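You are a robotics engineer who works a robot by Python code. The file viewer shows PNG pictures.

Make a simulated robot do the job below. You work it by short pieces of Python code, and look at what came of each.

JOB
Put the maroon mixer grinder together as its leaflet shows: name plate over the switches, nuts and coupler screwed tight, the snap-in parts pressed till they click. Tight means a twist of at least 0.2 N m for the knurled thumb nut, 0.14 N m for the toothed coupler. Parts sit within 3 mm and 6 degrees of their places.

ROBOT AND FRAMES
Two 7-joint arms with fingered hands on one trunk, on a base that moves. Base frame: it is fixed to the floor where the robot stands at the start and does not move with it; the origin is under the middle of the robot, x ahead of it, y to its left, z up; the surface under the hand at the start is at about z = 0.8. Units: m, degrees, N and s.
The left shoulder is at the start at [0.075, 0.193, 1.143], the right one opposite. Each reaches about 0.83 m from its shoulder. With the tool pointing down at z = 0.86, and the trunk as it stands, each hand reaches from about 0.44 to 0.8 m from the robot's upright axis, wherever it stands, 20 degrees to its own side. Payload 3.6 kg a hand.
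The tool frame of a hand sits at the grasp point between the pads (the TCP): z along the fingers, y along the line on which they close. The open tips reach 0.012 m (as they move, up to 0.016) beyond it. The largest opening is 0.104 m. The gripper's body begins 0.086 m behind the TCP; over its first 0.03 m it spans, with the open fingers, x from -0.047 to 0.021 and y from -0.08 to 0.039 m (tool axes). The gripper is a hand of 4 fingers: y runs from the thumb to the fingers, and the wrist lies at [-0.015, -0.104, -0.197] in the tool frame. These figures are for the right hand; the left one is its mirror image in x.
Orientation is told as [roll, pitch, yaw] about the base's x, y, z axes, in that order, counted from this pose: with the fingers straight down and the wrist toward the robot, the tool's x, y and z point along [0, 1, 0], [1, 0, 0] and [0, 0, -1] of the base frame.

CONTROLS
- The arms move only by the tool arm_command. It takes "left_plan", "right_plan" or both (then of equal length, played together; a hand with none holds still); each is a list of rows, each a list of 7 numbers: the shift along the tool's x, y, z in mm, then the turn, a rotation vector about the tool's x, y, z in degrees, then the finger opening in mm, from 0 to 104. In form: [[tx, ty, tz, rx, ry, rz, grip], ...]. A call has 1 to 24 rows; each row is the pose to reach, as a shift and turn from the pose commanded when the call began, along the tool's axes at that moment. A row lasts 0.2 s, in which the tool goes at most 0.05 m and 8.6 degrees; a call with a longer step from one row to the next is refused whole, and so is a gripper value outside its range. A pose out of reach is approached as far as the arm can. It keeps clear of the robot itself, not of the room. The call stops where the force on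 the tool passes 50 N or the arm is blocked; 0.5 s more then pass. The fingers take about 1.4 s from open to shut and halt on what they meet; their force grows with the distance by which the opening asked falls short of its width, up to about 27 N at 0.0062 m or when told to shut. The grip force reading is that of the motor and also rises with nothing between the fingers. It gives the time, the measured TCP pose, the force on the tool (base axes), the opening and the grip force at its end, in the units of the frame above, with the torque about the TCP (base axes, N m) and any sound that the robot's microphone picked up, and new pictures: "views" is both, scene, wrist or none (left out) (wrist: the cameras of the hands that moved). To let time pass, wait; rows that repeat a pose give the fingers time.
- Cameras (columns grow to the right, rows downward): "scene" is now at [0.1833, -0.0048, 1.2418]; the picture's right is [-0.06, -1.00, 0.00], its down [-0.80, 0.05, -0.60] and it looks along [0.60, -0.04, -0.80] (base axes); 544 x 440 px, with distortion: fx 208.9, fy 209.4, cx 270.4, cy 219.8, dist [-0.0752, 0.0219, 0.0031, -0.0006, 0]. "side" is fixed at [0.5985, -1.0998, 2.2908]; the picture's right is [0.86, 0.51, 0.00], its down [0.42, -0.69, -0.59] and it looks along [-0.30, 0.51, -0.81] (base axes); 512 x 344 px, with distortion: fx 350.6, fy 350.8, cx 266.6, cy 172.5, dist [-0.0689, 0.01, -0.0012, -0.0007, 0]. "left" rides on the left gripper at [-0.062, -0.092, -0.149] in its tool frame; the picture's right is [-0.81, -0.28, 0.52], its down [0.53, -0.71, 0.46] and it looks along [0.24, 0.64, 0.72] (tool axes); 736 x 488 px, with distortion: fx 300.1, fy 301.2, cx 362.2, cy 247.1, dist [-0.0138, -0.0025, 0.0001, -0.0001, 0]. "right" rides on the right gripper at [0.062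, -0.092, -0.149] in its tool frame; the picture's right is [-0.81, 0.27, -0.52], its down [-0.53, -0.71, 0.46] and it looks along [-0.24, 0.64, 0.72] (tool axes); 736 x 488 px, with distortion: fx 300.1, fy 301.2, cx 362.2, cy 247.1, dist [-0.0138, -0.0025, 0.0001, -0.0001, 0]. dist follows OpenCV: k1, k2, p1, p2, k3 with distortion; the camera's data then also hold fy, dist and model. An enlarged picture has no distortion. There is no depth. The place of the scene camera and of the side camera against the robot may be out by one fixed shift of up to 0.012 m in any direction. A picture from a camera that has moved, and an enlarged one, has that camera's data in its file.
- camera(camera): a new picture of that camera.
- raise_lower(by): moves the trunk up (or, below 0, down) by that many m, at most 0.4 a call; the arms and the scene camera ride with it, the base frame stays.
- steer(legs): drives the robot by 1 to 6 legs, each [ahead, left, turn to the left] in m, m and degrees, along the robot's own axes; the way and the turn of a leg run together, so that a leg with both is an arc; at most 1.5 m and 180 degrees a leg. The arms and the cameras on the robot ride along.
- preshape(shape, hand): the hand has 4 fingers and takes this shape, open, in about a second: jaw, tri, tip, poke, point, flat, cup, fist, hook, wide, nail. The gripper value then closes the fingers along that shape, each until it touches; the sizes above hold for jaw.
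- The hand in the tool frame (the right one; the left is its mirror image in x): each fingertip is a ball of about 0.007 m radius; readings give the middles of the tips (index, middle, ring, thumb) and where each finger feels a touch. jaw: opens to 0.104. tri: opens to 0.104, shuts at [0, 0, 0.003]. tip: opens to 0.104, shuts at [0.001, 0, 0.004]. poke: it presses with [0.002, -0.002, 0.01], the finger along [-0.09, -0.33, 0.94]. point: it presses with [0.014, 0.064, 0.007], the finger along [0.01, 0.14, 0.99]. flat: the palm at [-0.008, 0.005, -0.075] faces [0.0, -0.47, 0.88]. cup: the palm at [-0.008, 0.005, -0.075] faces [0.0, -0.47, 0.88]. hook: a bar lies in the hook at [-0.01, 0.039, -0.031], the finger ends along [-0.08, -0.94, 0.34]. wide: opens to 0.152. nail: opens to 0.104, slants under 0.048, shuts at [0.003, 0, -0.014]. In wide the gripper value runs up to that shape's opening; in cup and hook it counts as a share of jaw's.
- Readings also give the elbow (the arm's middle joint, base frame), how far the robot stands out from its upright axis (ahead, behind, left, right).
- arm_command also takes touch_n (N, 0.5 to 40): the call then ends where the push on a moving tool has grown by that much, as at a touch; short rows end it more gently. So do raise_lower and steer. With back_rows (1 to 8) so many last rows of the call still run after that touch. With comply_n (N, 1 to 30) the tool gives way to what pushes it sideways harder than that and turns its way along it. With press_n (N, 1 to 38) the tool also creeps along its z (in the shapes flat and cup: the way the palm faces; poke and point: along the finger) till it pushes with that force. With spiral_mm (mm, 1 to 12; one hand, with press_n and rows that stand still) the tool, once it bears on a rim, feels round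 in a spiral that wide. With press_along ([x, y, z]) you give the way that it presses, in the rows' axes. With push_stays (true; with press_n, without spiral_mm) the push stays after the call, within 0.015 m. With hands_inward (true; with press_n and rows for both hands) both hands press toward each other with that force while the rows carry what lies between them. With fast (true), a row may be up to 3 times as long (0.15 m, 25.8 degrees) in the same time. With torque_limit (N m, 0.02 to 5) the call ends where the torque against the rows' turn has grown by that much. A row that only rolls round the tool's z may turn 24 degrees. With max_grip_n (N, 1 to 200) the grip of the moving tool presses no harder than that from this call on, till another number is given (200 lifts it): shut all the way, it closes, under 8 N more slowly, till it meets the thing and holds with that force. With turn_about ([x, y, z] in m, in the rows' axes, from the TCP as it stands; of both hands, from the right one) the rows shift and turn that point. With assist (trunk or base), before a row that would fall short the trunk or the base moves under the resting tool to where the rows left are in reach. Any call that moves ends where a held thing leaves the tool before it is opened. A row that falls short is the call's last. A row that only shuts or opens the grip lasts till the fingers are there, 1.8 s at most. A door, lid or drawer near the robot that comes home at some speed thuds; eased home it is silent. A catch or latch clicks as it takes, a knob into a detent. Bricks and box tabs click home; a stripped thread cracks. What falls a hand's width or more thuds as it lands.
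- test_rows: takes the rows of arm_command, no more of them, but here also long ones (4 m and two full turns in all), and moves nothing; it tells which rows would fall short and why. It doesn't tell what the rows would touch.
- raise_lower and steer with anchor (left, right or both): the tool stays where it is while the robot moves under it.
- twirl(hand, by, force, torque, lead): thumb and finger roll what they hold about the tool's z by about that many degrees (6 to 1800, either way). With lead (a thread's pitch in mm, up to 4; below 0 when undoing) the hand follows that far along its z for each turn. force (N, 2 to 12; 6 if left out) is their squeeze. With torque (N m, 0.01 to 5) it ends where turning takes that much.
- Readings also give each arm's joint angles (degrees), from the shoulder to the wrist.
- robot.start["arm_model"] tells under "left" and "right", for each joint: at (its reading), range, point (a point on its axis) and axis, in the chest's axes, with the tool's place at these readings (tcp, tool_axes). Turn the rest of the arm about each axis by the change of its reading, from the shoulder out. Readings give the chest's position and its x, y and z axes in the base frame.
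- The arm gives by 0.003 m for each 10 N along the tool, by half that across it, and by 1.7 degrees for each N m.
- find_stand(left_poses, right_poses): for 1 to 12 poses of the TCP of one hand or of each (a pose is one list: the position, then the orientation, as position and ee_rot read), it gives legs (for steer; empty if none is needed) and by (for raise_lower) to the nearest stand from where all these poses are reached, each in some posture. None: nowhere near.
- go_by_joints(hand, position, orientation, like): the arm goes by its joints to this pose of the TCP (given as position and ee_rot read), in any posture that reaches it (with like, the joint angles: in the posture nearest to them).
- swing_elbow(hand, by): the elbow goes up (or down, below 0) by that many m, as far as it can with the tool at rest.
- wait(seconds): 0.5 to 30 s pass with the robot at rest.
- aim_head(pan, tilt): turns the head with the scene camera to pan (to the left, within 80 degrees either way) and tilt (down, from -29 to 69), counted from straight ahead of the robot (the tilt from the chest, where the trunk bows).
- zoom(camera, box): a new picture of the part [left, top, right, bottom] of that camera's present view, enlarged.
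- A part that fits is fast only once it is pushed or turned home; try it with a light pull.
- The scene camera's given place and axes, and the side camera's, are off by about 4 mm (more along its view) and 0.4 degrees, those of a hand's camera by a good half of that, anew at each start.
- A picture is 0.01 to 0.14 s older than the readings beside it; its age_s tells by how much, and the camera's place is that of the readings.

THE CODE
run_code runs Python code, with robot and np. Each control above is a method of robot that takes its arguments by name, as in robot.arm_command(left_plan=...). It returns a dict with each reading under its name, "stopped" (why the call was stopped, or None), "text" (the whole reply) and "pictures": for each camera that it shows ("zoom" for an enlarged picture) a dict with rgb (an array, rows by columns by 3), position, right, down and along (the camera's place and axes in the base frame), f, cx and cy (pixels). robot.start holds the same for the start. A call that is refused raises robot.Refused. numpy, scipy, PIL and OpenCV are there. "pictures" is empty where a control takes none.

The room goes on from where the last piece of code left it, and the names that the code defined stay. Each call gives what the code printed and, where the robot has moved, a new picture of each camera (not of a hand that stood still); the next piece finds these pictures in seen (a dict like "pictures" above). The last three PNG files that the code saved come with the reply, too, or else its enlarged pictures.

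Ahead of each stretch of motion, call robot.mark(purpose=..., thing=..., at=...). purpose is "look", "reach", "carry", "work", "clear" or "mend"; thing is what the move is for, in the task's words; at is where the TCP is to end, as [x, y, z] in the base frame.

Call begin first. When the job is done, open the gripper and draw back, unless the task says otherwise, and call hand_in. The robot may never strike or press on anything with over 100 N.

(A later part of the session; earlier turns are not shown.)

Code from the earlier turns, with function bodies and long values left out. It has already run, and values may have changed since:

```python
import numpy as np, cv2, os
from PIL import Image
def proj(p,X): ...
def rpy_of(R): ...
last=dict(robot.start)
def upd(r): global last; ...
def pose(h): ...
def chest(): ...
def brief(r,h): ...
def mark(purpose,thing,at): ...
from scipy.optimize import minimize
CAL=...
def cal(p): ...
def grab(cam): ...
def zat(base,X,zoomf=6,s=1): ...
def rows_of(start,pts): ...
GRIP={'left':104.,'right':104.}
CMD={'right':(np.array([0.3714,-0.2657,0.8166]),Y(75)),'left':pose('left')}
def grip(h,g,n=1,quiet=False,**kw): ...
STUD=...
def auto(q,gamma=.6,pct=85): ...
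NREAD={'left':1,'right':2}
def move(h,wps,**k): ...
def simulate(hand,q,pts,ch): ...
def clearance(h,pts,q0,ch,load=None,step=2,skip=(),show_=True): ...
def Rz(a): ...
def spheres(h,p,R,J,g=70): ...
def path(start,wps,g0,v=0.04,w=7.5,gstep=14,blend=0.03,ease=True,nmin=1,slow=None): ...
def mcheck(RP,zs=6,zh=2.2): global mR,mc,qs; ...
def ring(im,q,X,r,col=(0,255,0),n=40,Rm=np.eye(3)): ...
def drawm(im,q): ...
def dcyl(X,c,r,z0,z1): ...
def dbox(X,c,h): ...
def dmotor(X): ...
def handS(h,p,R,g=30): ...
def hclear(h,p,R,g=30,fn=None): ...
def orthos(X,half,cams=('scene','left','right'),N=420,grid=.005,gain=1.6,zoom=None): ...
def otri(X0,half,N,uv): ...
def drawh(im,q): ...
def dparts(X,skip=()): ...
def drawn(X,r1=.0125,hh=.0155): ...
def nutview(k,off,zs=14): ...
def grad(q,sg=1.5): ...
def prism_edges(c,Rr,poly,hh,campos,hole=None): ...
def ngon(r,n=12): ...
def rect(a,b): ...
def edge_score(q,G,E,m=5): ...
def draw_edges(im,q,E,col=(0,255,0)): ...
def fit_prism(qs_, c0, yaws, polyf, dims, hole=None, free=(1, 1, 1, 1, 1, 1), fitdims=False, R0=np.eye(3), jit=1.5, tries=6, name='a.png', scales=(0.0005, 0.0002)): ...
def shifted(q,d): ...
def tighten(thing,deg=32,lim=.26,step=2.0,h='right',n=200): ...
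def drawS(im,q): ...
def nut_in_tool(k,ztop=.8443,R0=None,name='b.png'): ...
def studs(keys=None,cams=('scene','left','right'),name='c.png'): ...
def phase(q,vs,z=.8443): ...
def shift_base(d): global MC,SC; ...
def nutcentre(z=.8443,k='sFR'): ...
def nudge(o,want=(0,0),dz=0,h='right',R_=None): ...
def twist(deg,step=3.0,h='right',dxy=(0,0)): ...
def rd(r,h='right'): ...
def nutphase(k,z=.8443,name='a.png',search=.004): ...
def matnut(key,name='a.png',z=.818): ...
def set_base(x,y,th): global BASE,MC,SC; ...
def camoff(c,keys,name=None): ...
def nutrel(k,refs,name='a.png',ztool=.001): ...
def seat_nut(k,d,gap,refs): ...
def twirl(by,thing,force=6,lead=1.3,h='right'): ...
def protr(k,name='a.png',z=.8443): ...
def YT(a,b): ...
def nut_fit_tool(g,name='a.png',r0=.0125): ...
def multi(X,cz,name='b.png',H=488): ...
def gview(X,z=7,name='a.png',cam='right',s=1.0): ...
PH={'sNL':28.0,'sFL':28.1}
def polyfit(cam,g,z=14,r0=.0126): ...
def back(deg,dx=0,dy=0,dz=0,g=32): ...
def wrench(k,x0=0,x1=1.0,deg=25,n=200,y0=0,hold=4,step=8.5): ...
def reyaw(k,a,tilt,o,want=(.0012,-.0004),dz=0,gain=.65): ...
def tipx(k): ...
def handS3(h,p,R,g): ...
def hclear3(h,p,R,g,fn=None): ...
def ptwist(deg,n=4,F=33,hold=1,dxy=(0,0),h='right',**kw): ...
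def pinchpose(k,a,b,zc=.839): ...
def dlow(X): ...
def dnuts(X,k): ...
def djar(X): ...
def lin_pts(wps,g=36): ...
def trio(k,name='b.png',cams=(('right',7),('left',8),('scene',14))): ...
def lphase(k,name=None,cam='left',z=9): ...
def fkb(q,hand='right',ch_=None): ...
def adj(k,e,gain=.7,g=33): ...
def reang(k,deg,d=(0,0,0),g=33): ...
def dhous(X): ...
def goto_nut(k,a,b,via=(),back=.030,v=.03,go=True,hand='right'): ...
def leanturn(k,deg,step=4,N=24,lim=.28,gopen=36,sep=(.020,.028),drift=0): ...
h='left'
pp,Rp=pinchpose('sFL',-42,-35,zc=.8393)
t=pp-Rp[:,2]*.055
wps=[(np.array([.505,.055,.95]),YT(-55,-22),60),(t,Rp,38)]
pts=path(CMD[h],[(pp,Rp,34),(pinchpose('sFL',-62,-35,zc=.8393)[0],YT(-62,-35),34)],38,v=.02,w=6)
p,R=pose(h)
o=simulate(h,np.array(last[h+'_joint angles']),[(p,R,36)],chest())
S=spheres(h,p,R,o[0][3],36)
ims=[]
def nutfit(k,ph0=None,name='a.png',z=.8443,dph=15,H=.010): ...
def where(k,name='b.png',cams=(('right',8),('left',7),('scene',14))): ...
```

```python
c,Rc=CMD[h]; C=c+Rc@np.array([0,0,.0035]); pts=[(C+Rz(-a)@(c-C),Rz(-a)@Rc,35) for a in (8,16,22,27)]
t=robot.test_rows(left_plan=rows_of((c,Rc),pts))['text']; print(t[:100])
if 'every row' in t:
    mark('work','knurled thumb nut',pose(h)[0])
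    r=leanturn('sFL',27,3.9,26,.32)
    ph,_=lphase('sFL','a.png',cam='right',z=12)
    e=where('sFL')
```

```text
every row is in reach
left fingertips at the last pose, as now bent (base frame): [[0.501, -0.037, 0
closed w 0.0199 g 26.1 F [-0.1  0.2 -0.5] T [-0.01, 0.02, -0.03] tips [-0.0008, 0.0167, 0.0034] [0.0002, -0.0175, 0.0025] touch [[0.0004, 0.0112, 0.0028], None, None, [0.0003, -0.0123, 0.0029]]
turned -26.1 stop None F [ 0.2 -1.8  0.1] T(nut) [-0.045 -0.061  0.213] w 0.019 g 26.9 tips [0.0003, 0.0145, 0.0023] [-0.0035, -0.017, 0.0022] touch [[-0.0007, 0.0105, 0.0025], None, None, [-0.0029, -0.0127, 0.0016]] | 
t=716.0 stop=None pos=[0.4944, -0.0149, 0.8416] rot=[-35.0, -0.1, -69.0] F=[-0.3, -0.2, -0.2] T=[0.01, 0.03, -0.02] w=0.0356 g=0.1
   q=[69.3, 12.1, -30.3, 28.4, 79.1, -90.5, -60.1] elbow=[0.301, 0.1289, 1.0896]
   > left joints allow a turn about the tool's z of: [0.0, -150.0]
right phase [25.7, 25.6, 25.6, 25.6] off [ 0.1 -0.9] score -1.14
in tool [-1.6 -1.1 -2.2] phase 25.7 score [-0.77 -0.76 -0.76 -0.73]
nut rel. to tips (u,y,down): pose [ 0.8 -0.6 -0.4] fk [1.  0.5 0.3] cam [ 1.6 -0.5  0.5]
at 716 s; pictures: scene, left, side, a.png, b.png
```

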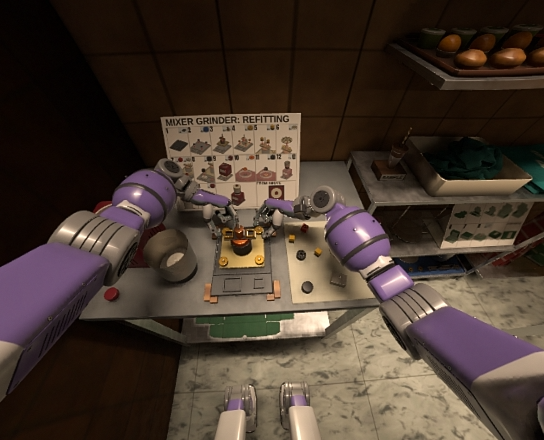

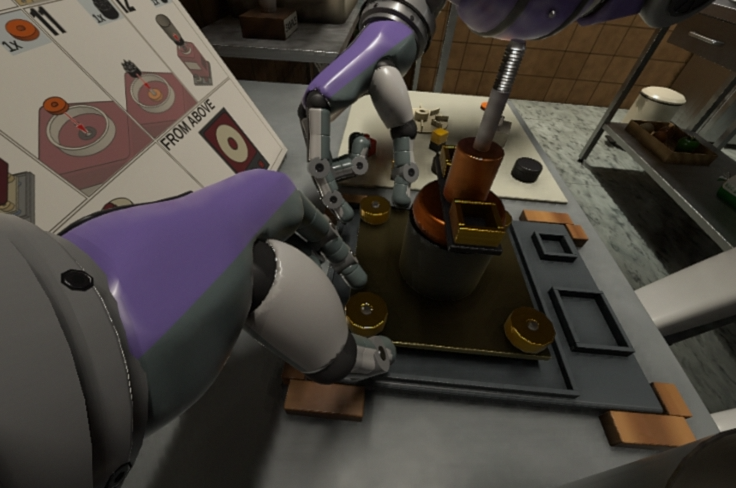

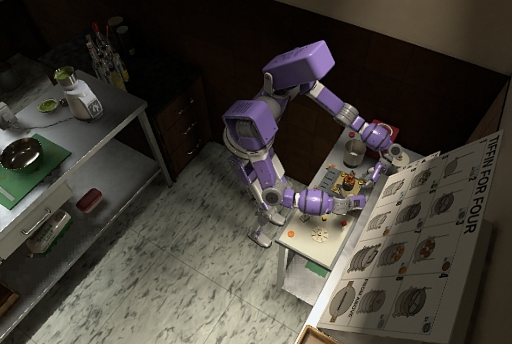

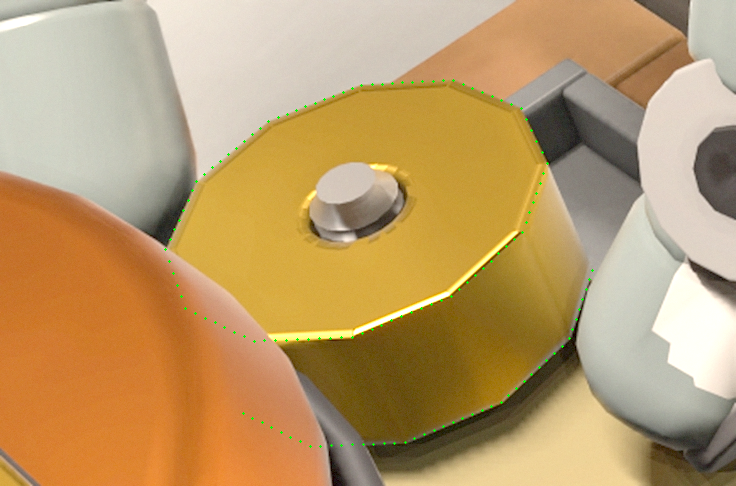

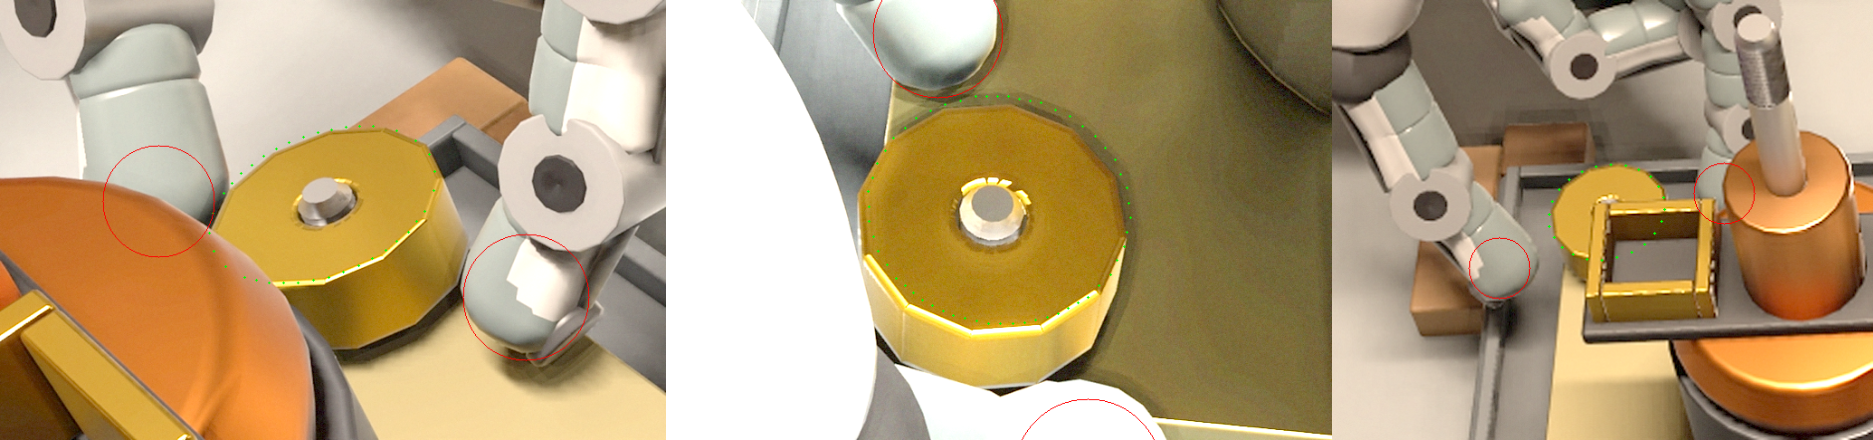

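```python
PH['sFL']=25.7
pp,Rp=pinchpose('sFL',-48,-38,zc=.8393)
pts=path(CMD[h],[(pp,Rp,34)],36,v=.004,w=6)
_=clearance(h,pts,np.array(last[h+'_joint angles']),chest(),skip=('motor',),show_=False)
mark('work','knurled thumb nut',pp)
r=move(h,[(pp,Rp,35)],v=.004,w=6,hold=1)
e=where('sFL')
_=clearance(h,[(*pose(h),35)],np.array(last[h+'_joint angles']),chest(),skip=('motor',),show_=False)
```

```text
min: wall/elbow@5 135, back/wrist@0 254, leaf/mcp@0 63, housing/fore@5 21, jar/fore@5 21, table/ringf@5 40, trunk/@5 176 | margin 26 err 0.1
t=717.7 stop=None pos=[0.4956, -0.0116, 0.8443] rot=[-38.0, 0.3, -48.2] F=[0.8, -0.4, 0.4] T=[-0.03, 0.03, -0.02] w=0.0357 g=0.1
   q=[53.9, 19.9, -23.1, 55.2, 80.1, -80.4, -35.2] elbow=[0.2409, 0.1724, 1.0352]
   > left joints allow a turn about the tool's z of: [20.0, -140.0]
   meas-cmd [0.9 1.7 2.2]
in tool [-2.4 -0.7  1.9] phase 23.8 score [-0.75 -0.75 -0.73 -0.7 ]
nut rel. to tips (u,y,down): pose [-1.9  0.7  2.4] fk [-1.7  1.2  1.6] cam [-1.1 -0.4  2.9]
  min: wall/elbow@0 136, back/mcp@0 292, leaf/mcp@0 66, housing/fore@0 22, jar/fore@0 24, table/ringf@0 42, trunk/@0 177 | margin 35 err 0.0
at 718 s; pictures: scene, left, side, b.png
```

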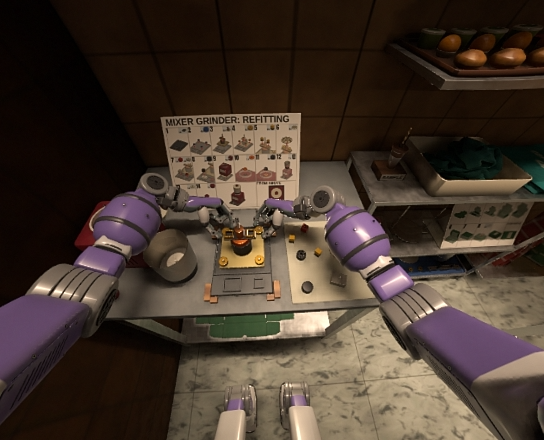

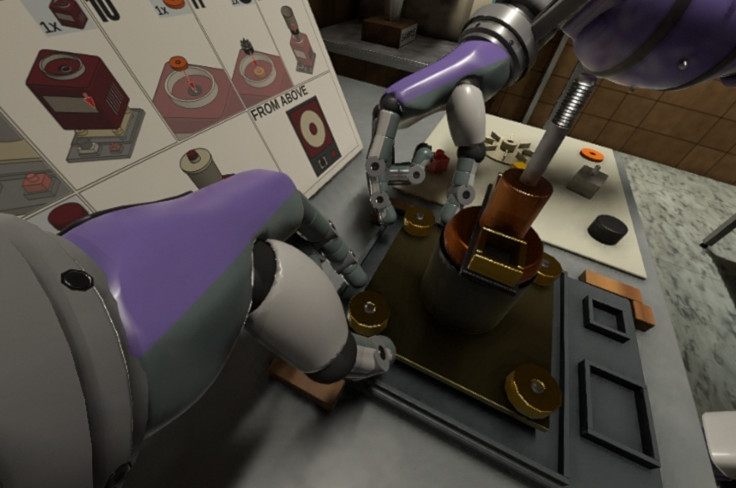

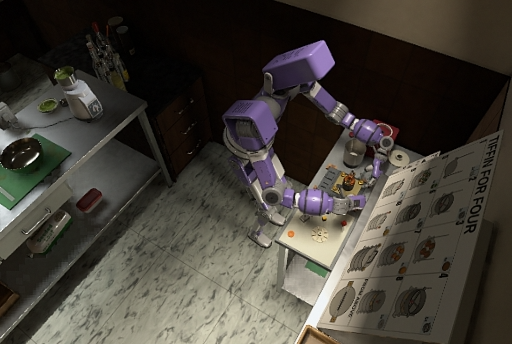

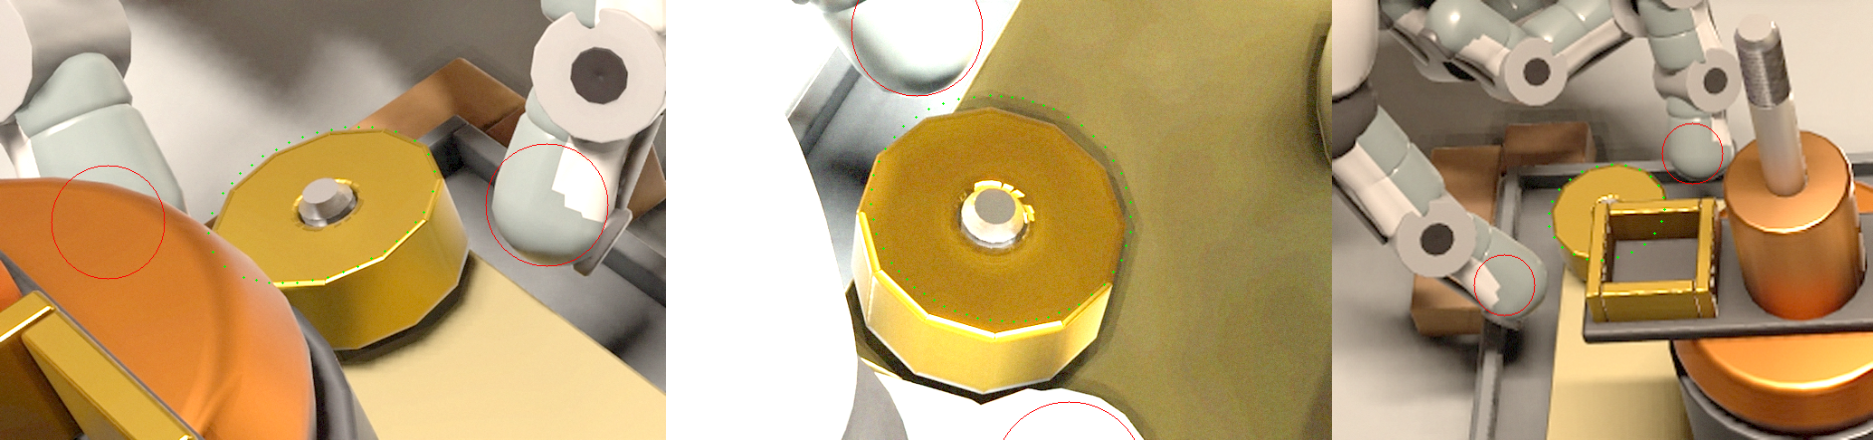

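```python
p,R=pose(h); u=R[:,0].copy(); u[2]=0; u/=np.linalg.norm(u)
e=adj('sFL',u*-.0014+[0,0,-.0019],.75,g=32)
if abs(e@u)<.0013 and abs(e[2])<.0025:
    mark('work','knurled thumb nut',pose(h)[0])
    r=leanturn('sFL',17,4.25,27,.34)
    ph,_=lphase('sFL','a.png',cam='right',z=12)
```

```text
in tool [-5.4  0.   0.9] phase 25.3 score [-0.81 -0.81 -0.79 -0.77]
nut rel. to tips (u,y,down): pose [-2.7  0.7 -0.2] fk [-0.5  2.   0.4] cam [-2.9  0.4  0.3]
at 719 s; pictures: scene, left, side, b.png
```

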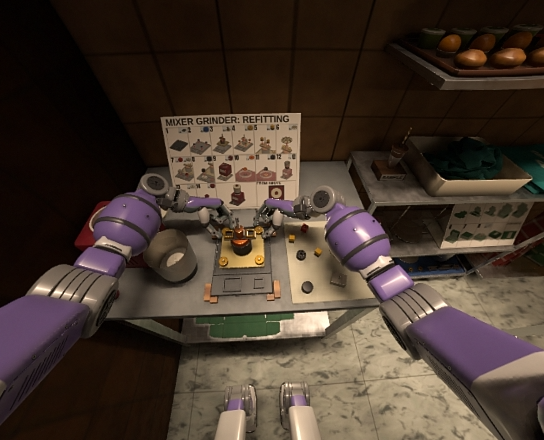

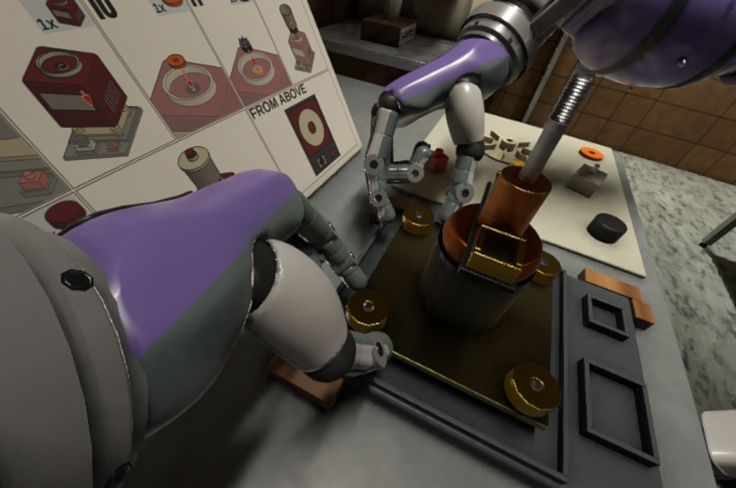

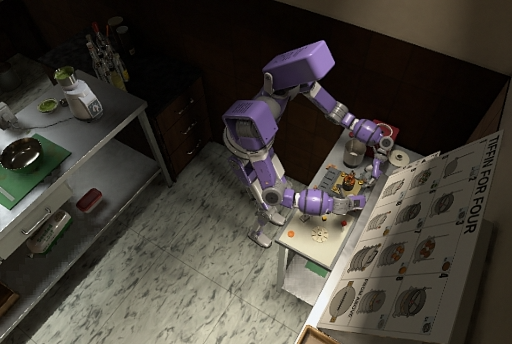

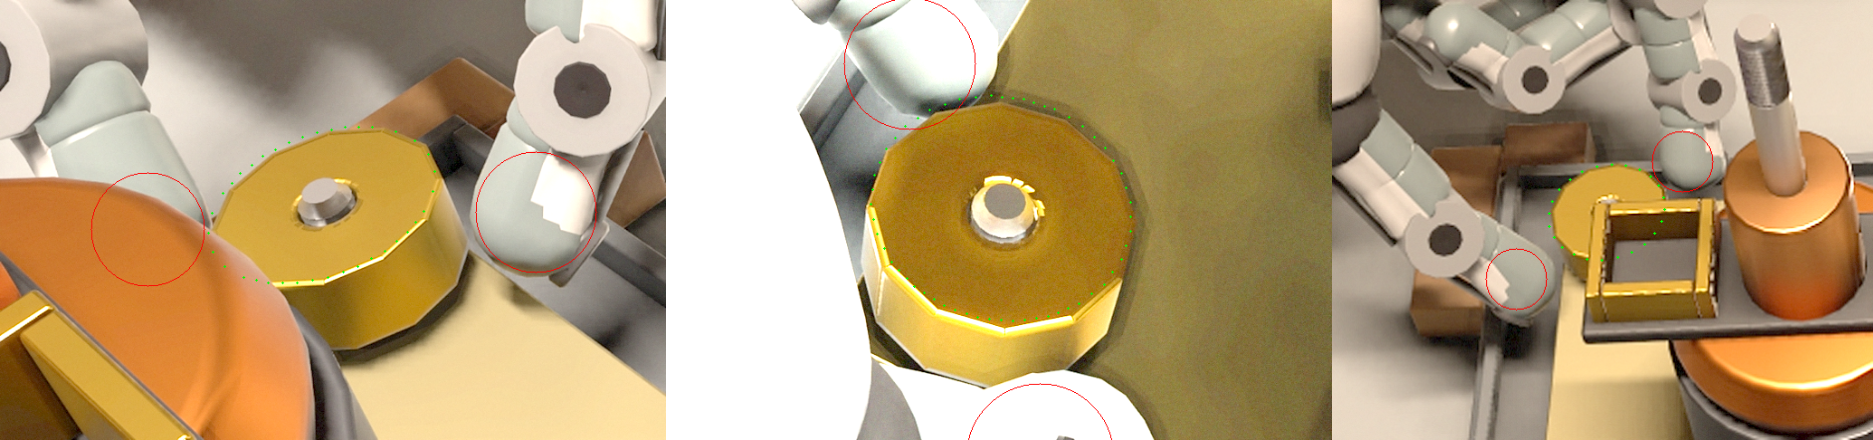

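```python
rr=robot.camera(camera='left'); print([k for k in rr if k!='pictures'], rr['text'][:600])
for hh in ('left','right'):
    q=grab(hh); p,R=pose(hh); A=np.array([q['right'],q['down'],q['along']]).T
    print(hh,np.round(R.T@(np.array(q['position'])-p),4),np.round(R.T@A,4).T)
print(CAL)
```

```text
['stopped', 'text', 'taken'] taken
left [-0.0633 -0.093  -0.1487] [[-0.8116 -0.2734  0.5164]
 [ 0.5314 -0.7128  0.4578]
 [ 0.2429  0.6459  0.7237]]
right [ 0.062  -0.0932 -0.1501] [[-0.8094  0.277  -0.5178]
 [-0.5343 -0.7133  0.4536]
 [-0.2436  0.6437  0.7254]]
{'scene': array([ 0.0046,  0.0012,  0.0007,  0.0029, -0.0034, -0.0094, -0.0007, -0.0045, -0.0013]), 'side': array([-0.0018,  0.0006, -0.0007, -0.004 , -0.0013, -0.0003, -0.001 , -0.0018,  0.0002]), 'right': array([ 0.0017,  0.0033, -0.0016,  0.0028,  0.0002,  0.0025, -0.    ,  0.    ,  0.    ]), 'left': array([ 0.001 , -0.0023,  0.0014,  0.0002,  0.0006, -0.0017,  0.    , -0.    , -0.    ])}
at 719 s; pictures: none, as the robot has not moved
```

```python
def orth(A): U,S_,Vt=np.linalg.svd(A); return U@Vt
_A=np.array([[-0.8105,0.2752,-0.5171],[-0.5329,-0.7130,0.4557],[-0.2432,0.6448,0.7246]])
MOUNT={'right':(np.array([.062,-.092,-.149]),orth(_A.T)),'left':(np.array([-.062,-.092,-.149]),orth((_A*np.array([[1,-1,-1],[-1,1,1],[-1,1,1]])).T))}
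def toolpose(q,hand):
    mp,mA=MOUNT[hand]; A=np.array([q['right'],q['down'],q['along']]).T; R=A@mA.T; return np.array(q['position'])-R@mp,R
for hh in ('left','right'):
    q=grab(hh); qz=zat(q,pose(hh)[0],7); print(hh,toolpose(q,hh)[0],toolpose(qz,hh)[0],pose(hh)[0],np.round(rpy_of(toolpose(qz,hh)[1]),1),np.round(rpy_of(pose(hh)[1]),1))
def nutfit(k,ph0=None,name='a.png',z=.8443,dph=15,H=.010):
    g=np.array([*STUD[k][:2],z]); q_=zat(grab(h),g-[0,0,.004],7); q=cal(q_); p,R=toolpose(q_,h); G=grad(q,1.5); res=[]
    phs=np.arange(0,30,7.5) if ph0 is None else [ph0]
    for ph in phs:
      for dx in (-2,0,2):
        for dy in (-2,0,2):
            f=lambda x:-edge_score(q,G,prism_edges(g+[x[0]/1000,x[1]/1000,0],Rz(ph+x[2]),ngon(.0126),H,q['position']),m=6)
            x0=np.array([dx,dy,0.]); s=minimize(f,x0,method='Nelder-Mead',options=dict(xatol=.03,fatol=1e-5,maxfev=120,initial_simplex=[x0,x0+[.6,0,0],x0+[0,.6,0],x0+[0,0,2]])); res.append((s.fun,ph+s.x[2],s.x))
    res.sort(key=lambda a:a[0]); f,ph,d=res[0]; X=g+[d[0]/1000,d[1]/1000,0]
    im=auto(q); draw_edges(im,q,prism_edges(X,Rz(ph),ngon(.0126),H,q['position']))
    if name: Image.fromarray(im).save(name)
    o=R.T@(X-p); print('in tool',np.round(o*1000,1),'phase',round(ph%30,1),'score',np.round([a[0] for a in res[:4]],2)); return o,ph%30
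e=where('sFL')
```

```text
left [ 0.4947 -0.0112  0.8425] [ 0.4947 -0.0112  0.8425] [ 0.4962 -0.011   0.8417] [-38.1   0.3 -48.1] [-38.    0.3 -48.2]
right [ 0.495  -0.1166  0.8424] [ 0.495  -0.1166  0.8424] [ 0.4959 -0.1153  0.8417] [39.4  0.3 28.1] [39.5  0.3 28. ]
in tool [-3.9  0.8  0.7] phase 25.2 score [-0.81 -0.81 -0.81 -0.79]
nut rel. to tips (u,y,down): pose [-2.7  0.7 -0.2] fk [-0.5  2.   0.4] cam [-1.5  0.8  0.5]
at 719 s; pictures: b.png
```

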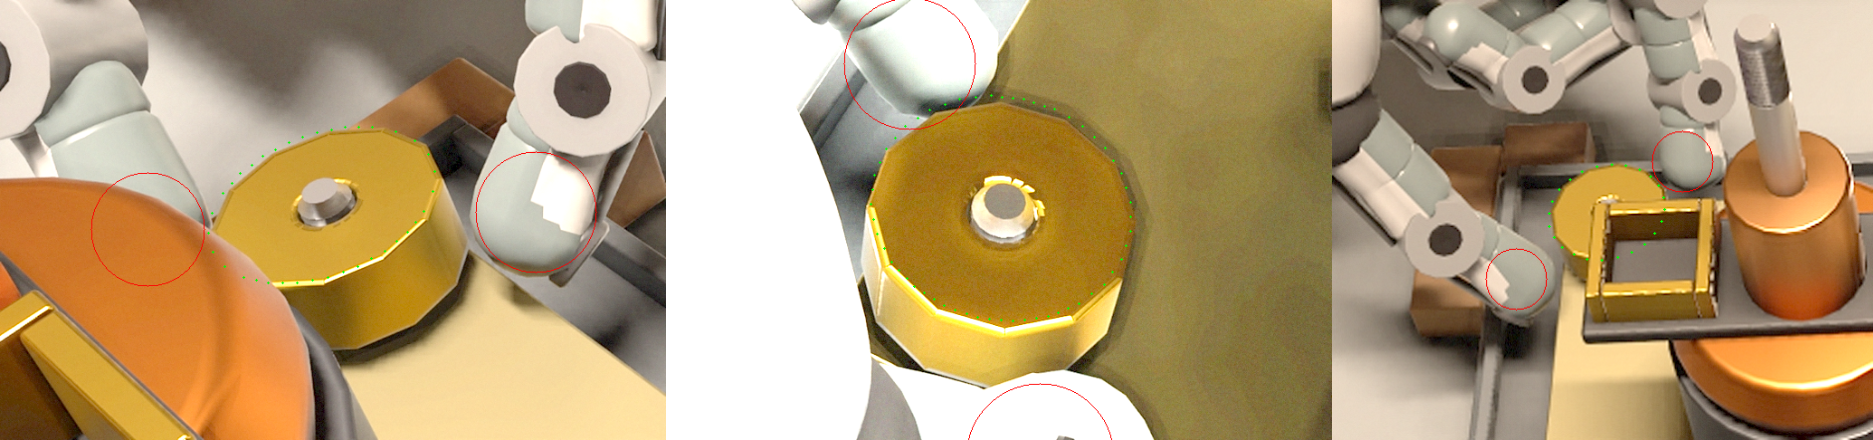

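```python
mark('work','knurled thumb nut',pose(h)[0])
r=leanturn('sFL',17,4.25,27,.34,drift=-.5)
ph,_=lphase('sFL','a.png',cam='right',z=12)
```

```text
closed w 0.0204 g 26.9 F [-1.1  0.1  0.6] T [-0.01, 0.0, -0.04] tips [0.0005, 0.0166, 0.0039] [-0.0003, -0.0155, 0.0017] touch [[0.0, 0.0134, 0.0031], None, None, [-0.0004, -0.0106, 0.0033]]
turned -16.8 stop None F [ 2.   0.4 -2. ] T(nut) [-0.051 -0.034  0.177] w 0.0181 g 27.3 tips [0.0001, 0.0152, 0.0035] [-0.0037, -0.0149, 0.0033] touch [[-0.0007, 0.012, 0.0032], None, None, [-0.0032, -0.0116, 0.0019]] | 
t=722.4 stop=None pos=[0.4961, -0.0125, 0.8413] rot=[-38.0, 0.1, -65.0] F=[-0.8, 0.0, 0.0] T=[-0.01, -0.01, 0.02] w=0.0367 g=0.1
   q=[69.3, 12.0, -28.4, 26.3, 79.4, -90.0, -57.8] elbow=[0.3007, 0.127, 1.0916]
   > left joints allow a turn about the tool's z of: [0.0, -140.0]
right phase [24.8, 24.7, 24.8, 25.1] off [ 0.1 -0.8] score -1.15
at 722 s; pictures: scene, left, side, a.png
```

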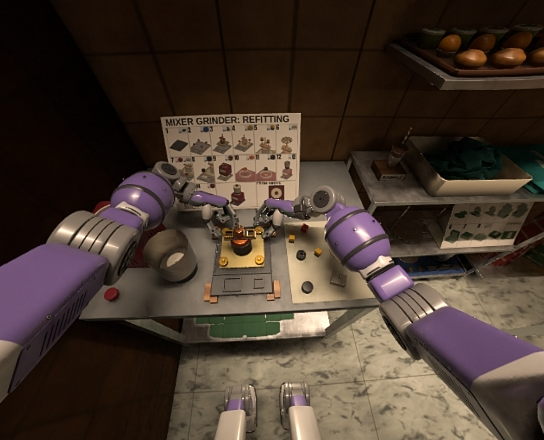

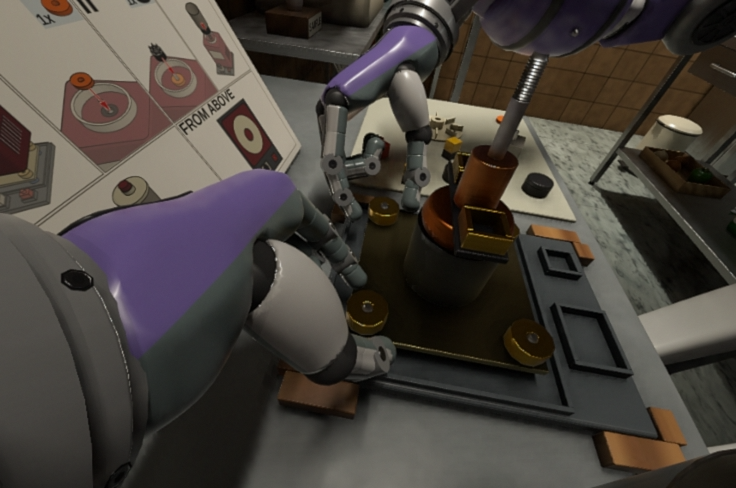

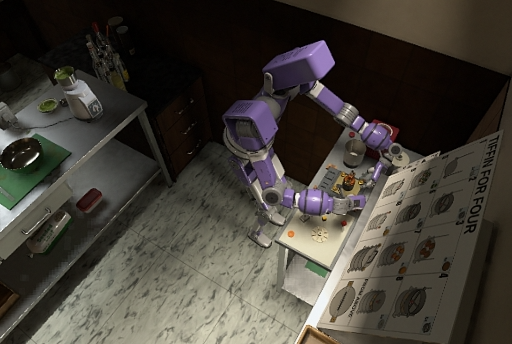

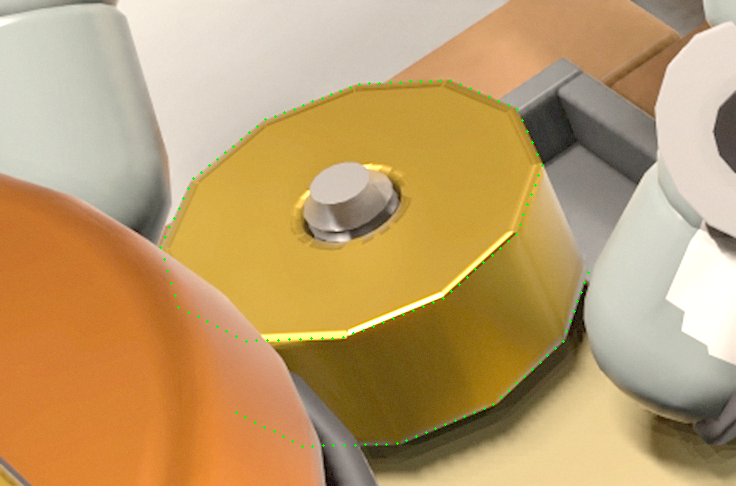

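```python
PH['sFL']=24.8
pp,Rp=pinchpose('sFL',-45.5,-38,zc=.8393); u=Rp[:,0].copy(); u[2]=0; u/=np.linalg.norm(u)
pf,_=fkb(last[h+'_joint angles'],h,chest()); print('cmd-fk',np.round((CMD[h][0]-pf)*1000,1))
t=pp-u*.0014+[0,0,-.0014]
mark('work','knurled thumb nut',t)
r=move(h,[(t,Rp,34)],v=.004,w=5,hold=1)
e=where('sFL')
_=clearance(h,[(*pose(h),35)],np.array(last[h+'_joint angles']),chest(),skip=('motor',),show_=False)
```

```text
cmd-fk [ 1.5  1.  -0.9]
t=724.0 stop=None pos=[0.4921, -0.0138, 0.8415] rot=[-38.2, -0.2, -45.5] F=[0.6, 0.4, 0.5] T=[-0.02, 0.01, 0.02] w=0.0353 g=0.1
   q=[51.3, 21.4, -23.7, 59.8, 81.0, -77.4, -31.9] elbow=[0.2264, 0.1782, 1.0288]
   > left joints allow a turn about the tool's z of: [20.0, -140.0]
   meas-cmd [-1.6  0.4  0.8]
in tool [-1.6  0.5 -2.1] phase 24.8 score [-0.74 -0.73 -0.72 -0.72]
nut rel. to tips (u,y,down): pose [ 2.1  1.4 -0.4] fk [ 2.7  1.3 -0.1] cam [2.  0.7 0. ]
  min: wall/elbow@0 129, back/mcp@0 297, leaf/mcp@0 69, housing/fore@0 17, jar/fore@0 18, table/ringf@0 39, trunk/@0 174 | margin 38 err 0.0
at 724 s; pictures: scene, left, side, b.png
```

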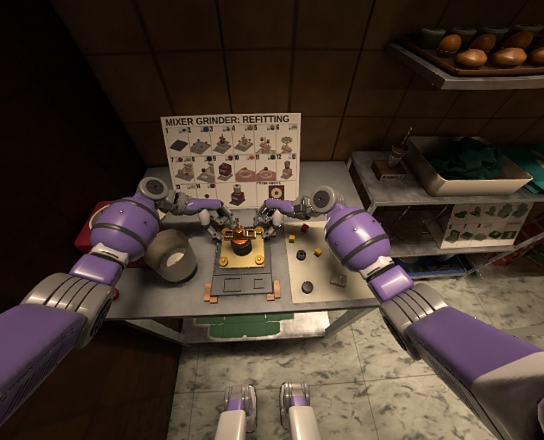

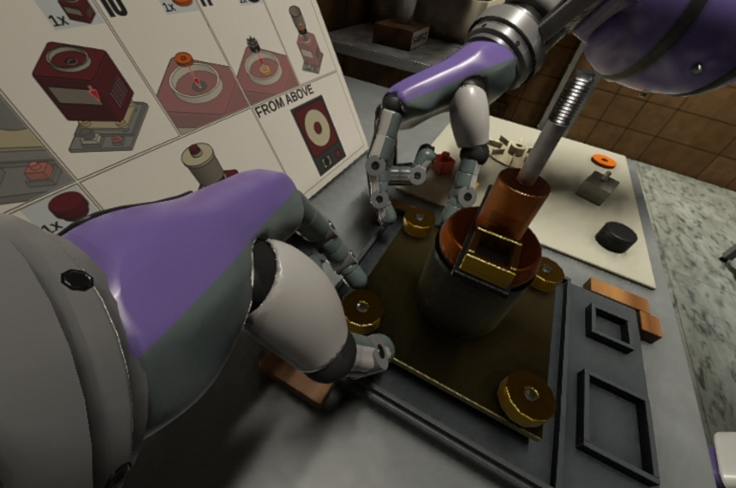

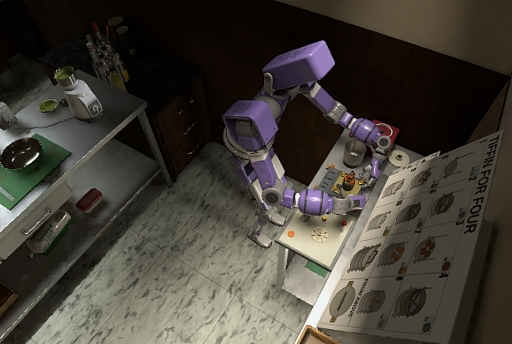

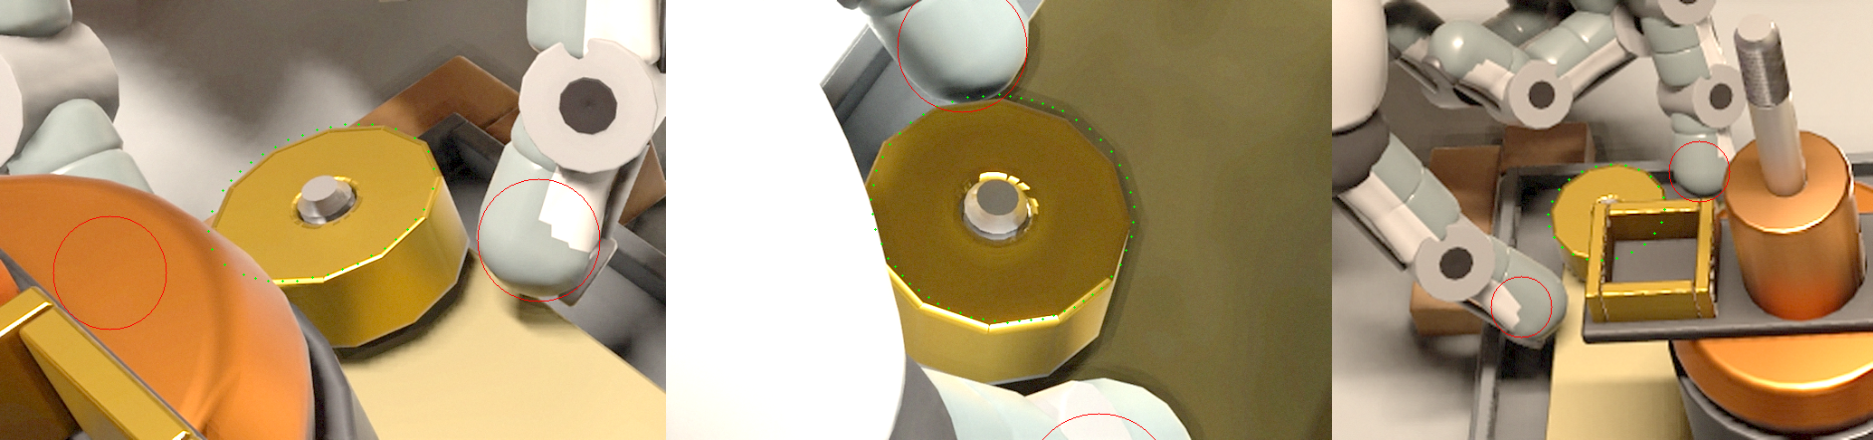

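```python
def stepturn(k,steps,N=27,gopen=36,Tstop=.27):
    c,Rc=CMD[h]
    r=grip(h,0,max_grip_n=N,quiet=True); p,R=pose(h); tc=r.get(h+'_touch') if h+'_touch' in r['text'] else None
    print('closed F',np.round(R.T@r[h+'_wrist_force'],1),'T',r[h+'_ft_torque'],'tips',r[h+'_fingertips'][0],r[h+'_fingertips'][3],'touch',tc)
    if not(tc and tc[0] and tc[3]): print('bad pinch'); return grip(h,gopen)
    oc=(np.array(tc[0])+np.array(tc[3]))/2*.6+.4*np.array([0,0,.0035]); C=c+Rc@oc; a=0; cur=(c,Rc); Ts=[]
    for d in steps:
        n=max(1,int(round(d/4))); pts=[(C+Rz(-a-d*(i+1)/n)@(c-C),Rz(-a-d*(i+1)/n)@Rc,0) for i in range(n)]; a+=d
        r=upd(robot.arm_command(**{h+'_plan':rows_of(cur,pts)})); cur=pts[-1][:2]; p2,R2=pose(h); txt=r['text']
        F=np.array(r[h+'_wrist_force']); T=np.array(r[h+'_ft_torque'])+np.cross(-R2@oc,F); Ts.append(T[2])
        print(a,'t',r['time_s'],'stop',r['stopped'],'F',np.round(R2.T@F,1),'T',np.round(T,3),'tips',r[h+'_fingertips'][0],r[h+'_fingertips'][3],'touch',r.get(h+'_touch') if h+'_touch' in txt else None)
        if r['stopped'] or np.linalg.norm(F)>7 or T[2]<max(Ts)-.08 or (len(Ts)>1 and min(Ts[-2:])>Tstop): break
    r2=grip(h,gopen,quiet=True); CMD[h]=pose(h); NREAD[h]=1; brief(r2,h); return Ts
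e=adj('sFL',u*.0021,.65,g=34)
if abs(e@u)<.0012 and abs(e[2])<.0025:
    mark('work','knurled thumb nut',pose(h)[0])
    Ts=stepturn('sFL',[10,4,4,4])
    ph,_=lphase('sFL','a.png',cam='right',z=12)
```

```text
in tool [-2.5 -0.2 -2. ] phase 25.8 score [-0.73 -0.73 -0.73 -0.73]
nut rel. to tips (u,y,down): pose [0.6 0.3 0. ] fk [ 1.8  1.4 -0.2] cam [1.1 0.3 0.2]
closed F [-1.  -2.5  0.3] T [0.0, 0.03, 0.02] tips [-0.0016, 0.0126, 0.0032] [0.0011, -0.0153, 0.0015] touch [[-0.0014, 0.0119, 0.0031], None, None, [0.0008, -0.0121, 0.002]]
10 t 727.1 stop None F [ 1.5 -0.8 -1.2] T [-0.014 -0.038  0.092] tips [-0.0016, 0.0126, 0.0032] [-0.0017, -0.014, 0.0018] touch [[-0.0013, 0.0116, 0.0023], None, None, [-0.0014, -0.0118, 0.0016]]
14 t 727.6 stop None F [ 0.7 -2.3 -1.2] T [-0.075 -0.061  0.115] tips [-0.0013, 0.0123, 0.0023] [-0.0024, -0.015, 0.0023] touch [[-0.0019, 0.011, 0.0018], None, None, [-0.0029, -0.0125, 0.0021]]
18 t 728.2 stop None F [ 0.3 -2.4 -0.5] T [-0.065 -0.042  0.145] tips [-0.0013, 0.0123, 0.0023] [-0.0024, -0.015, 0.0023] touch [[-0.0007, 0.0105, 0.0024], None, None, [-0.0029, -0.0133, 0.0022]]
22 t 728.8 stop None F [ 0.8 -0.1 -1. ] T [-0.031 -0.068  0.22 ] tips [-0.0018, 0.0121, 0.0034] [-0.0027, -0.0141, 0.0017] touch [[-0.0012, 0.0119, 0.0034], None, None, [-0.0033, -0.012, 0.0022]]
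t=730.2 stop=None pos=[0.4933, -0.0154, 0.8418] rot=[-38.0, 0.3, -67.3] F=[0.5, -0.6, -0.8] T=[0.03, -0.02, -0.04] w=0.0369 g=0.0
   q=[72.4, 10.3, -30.7, 20.1, 80.1, -90.5, -62.0] elbow=[0.3101, 0.1198, 1.1026]
   > left joints allow a turn about the tool's z of: [0.0, -140.0]
right phase [25.9, 25.9, 25.9, 25.9] off [ 0.1 -1. ] score -1.14
at 730 s; pictures: scene, left, side, b.png, a.png
```

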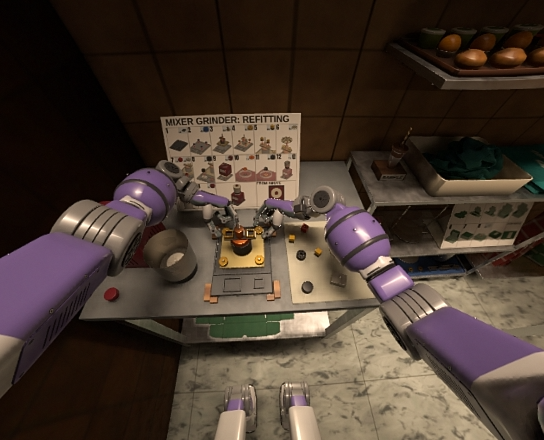

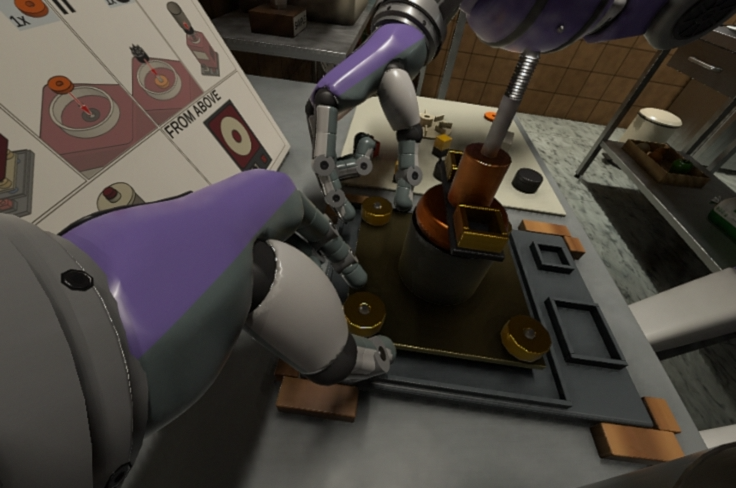

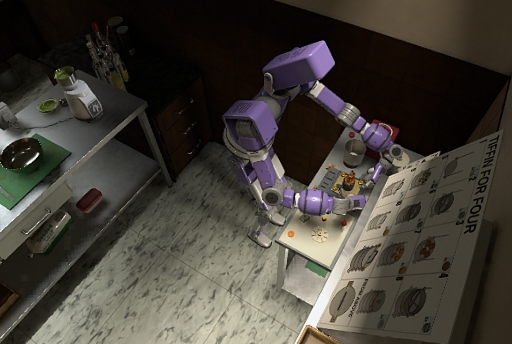

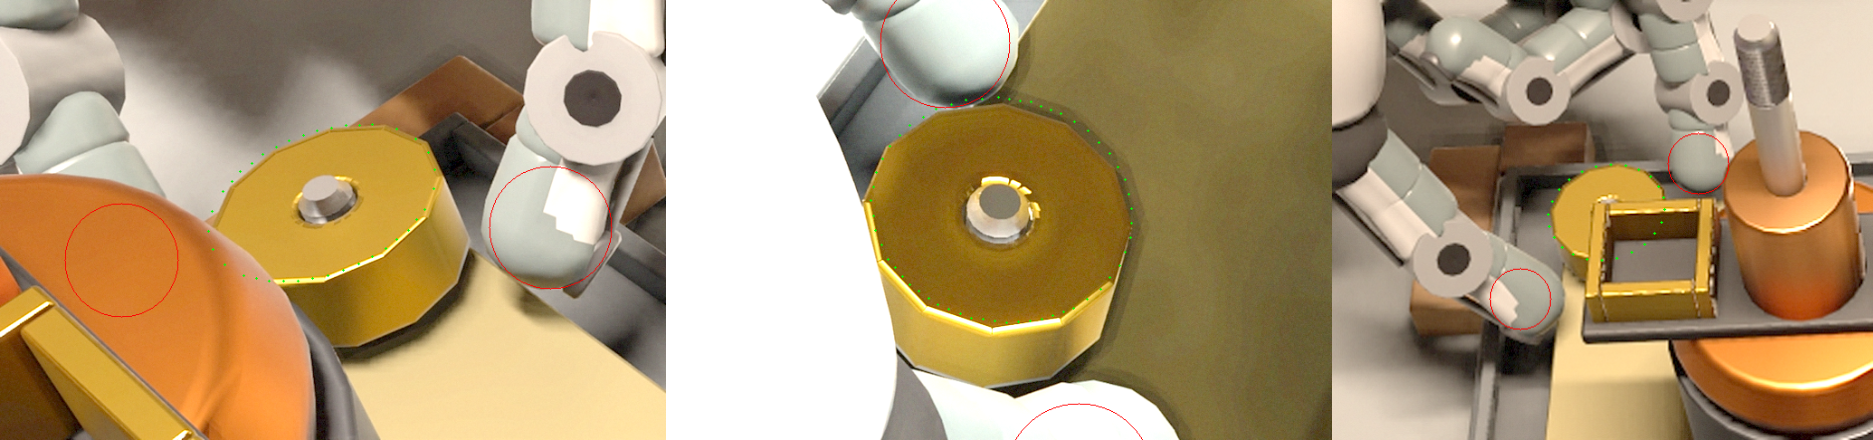

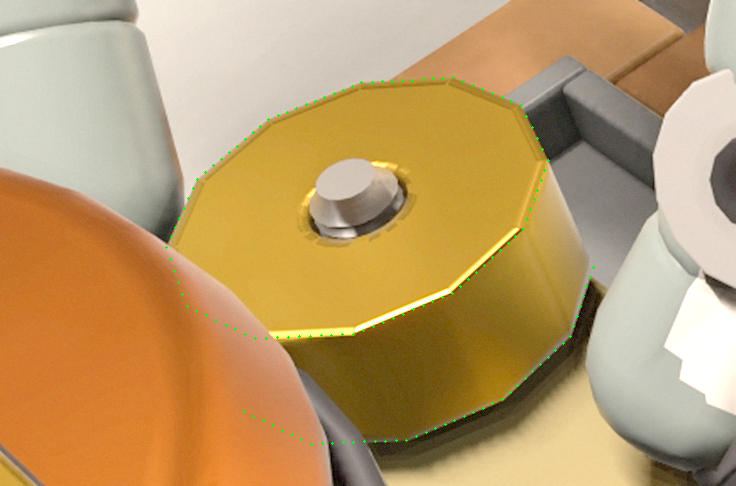

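```python
pp,Rp=pinchpose('sFL',-45.5,-38,zc=.8393)
t=pp+[0,0,-.0010]
mark('work','knurled thumb nut',t)
r=move(h,[(t,Rp,34)],v=.004,w=5,hold=1)
e=where('sFL')
if abs(e@u)<.0013 and abs(e[2])<.0025:
    mark('work','knurled thumb nut',pose(h)[0])
    r=leanturn('sFL',22,7.3,25,.36)
    ph,_=lphase('sFL','a.png',cam='right',z=12)
```

```text
t=731.9 stop=None pos=[0.4945, -0.0123, 0.8409] rot=[-38.2, -0.2, -45.8] F=[0.3, 0.7, 0.1] T=[-0.02, 0.0, 0.01] w=0.0344 g=0.1
   q=[51.9, 20.8, -23.0, 58.0, 80.6, -78.1, -33.1] elbow=[0.2306, 0.1783, 1.0324]
   > left joints allow a turn about the tool's z of: [20.0, -140.0]
   meas-cmd [-0.2  0.9 -0.2]
in tool [-3.6  0.3 -1.4] phase 27.2 score [-0.76 -0.75 -0.73 -0.73]
nut rel. to tips (u,y,down): pose [-0.6  0.8 -1. ] fk [-0.1  1.4 -1.8] cam [ 0.   0.3 -0.9]
closed w 0.0155 g 25.0 F [-1.2 -0.8 -6.6] T [-0.08, -0.13, 0.11] tips [-0.0008, 0.0121, 0.0029] [-0.0003, -0.0127, 0.0021] touch None
bad pinch
t=735.3 stop=None pos=[0.496, -0.0118, 0.8404] rot=[-38.2, -0.3, -45.8] F=[0.1, 0.3, 0.1] T=[0.03, 0.02, -0.01] w=0.0376 g=0.1
   q=[52.1, 20.8, -23.0, 58.0, 80.7, -78.3, -33.1] elbow=[0.2337, 0.1793, 1.0331]
   > left joints allow a turn about the tool's z of: [20.0, -140.0]
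   tips [[0.0007, 0.0249, 0.0038], [0.0089, -0.004, -0.047], [0.025, -0.0066, -0.0559], [0.0001, -0.0262, 0.0031]]
right phase [2.2, 2.2, 2.2, 2.2] off [ 0.1 -0.9] score -1.14
at 735 s; pictures: scene, left, side, b.png, a.png
```

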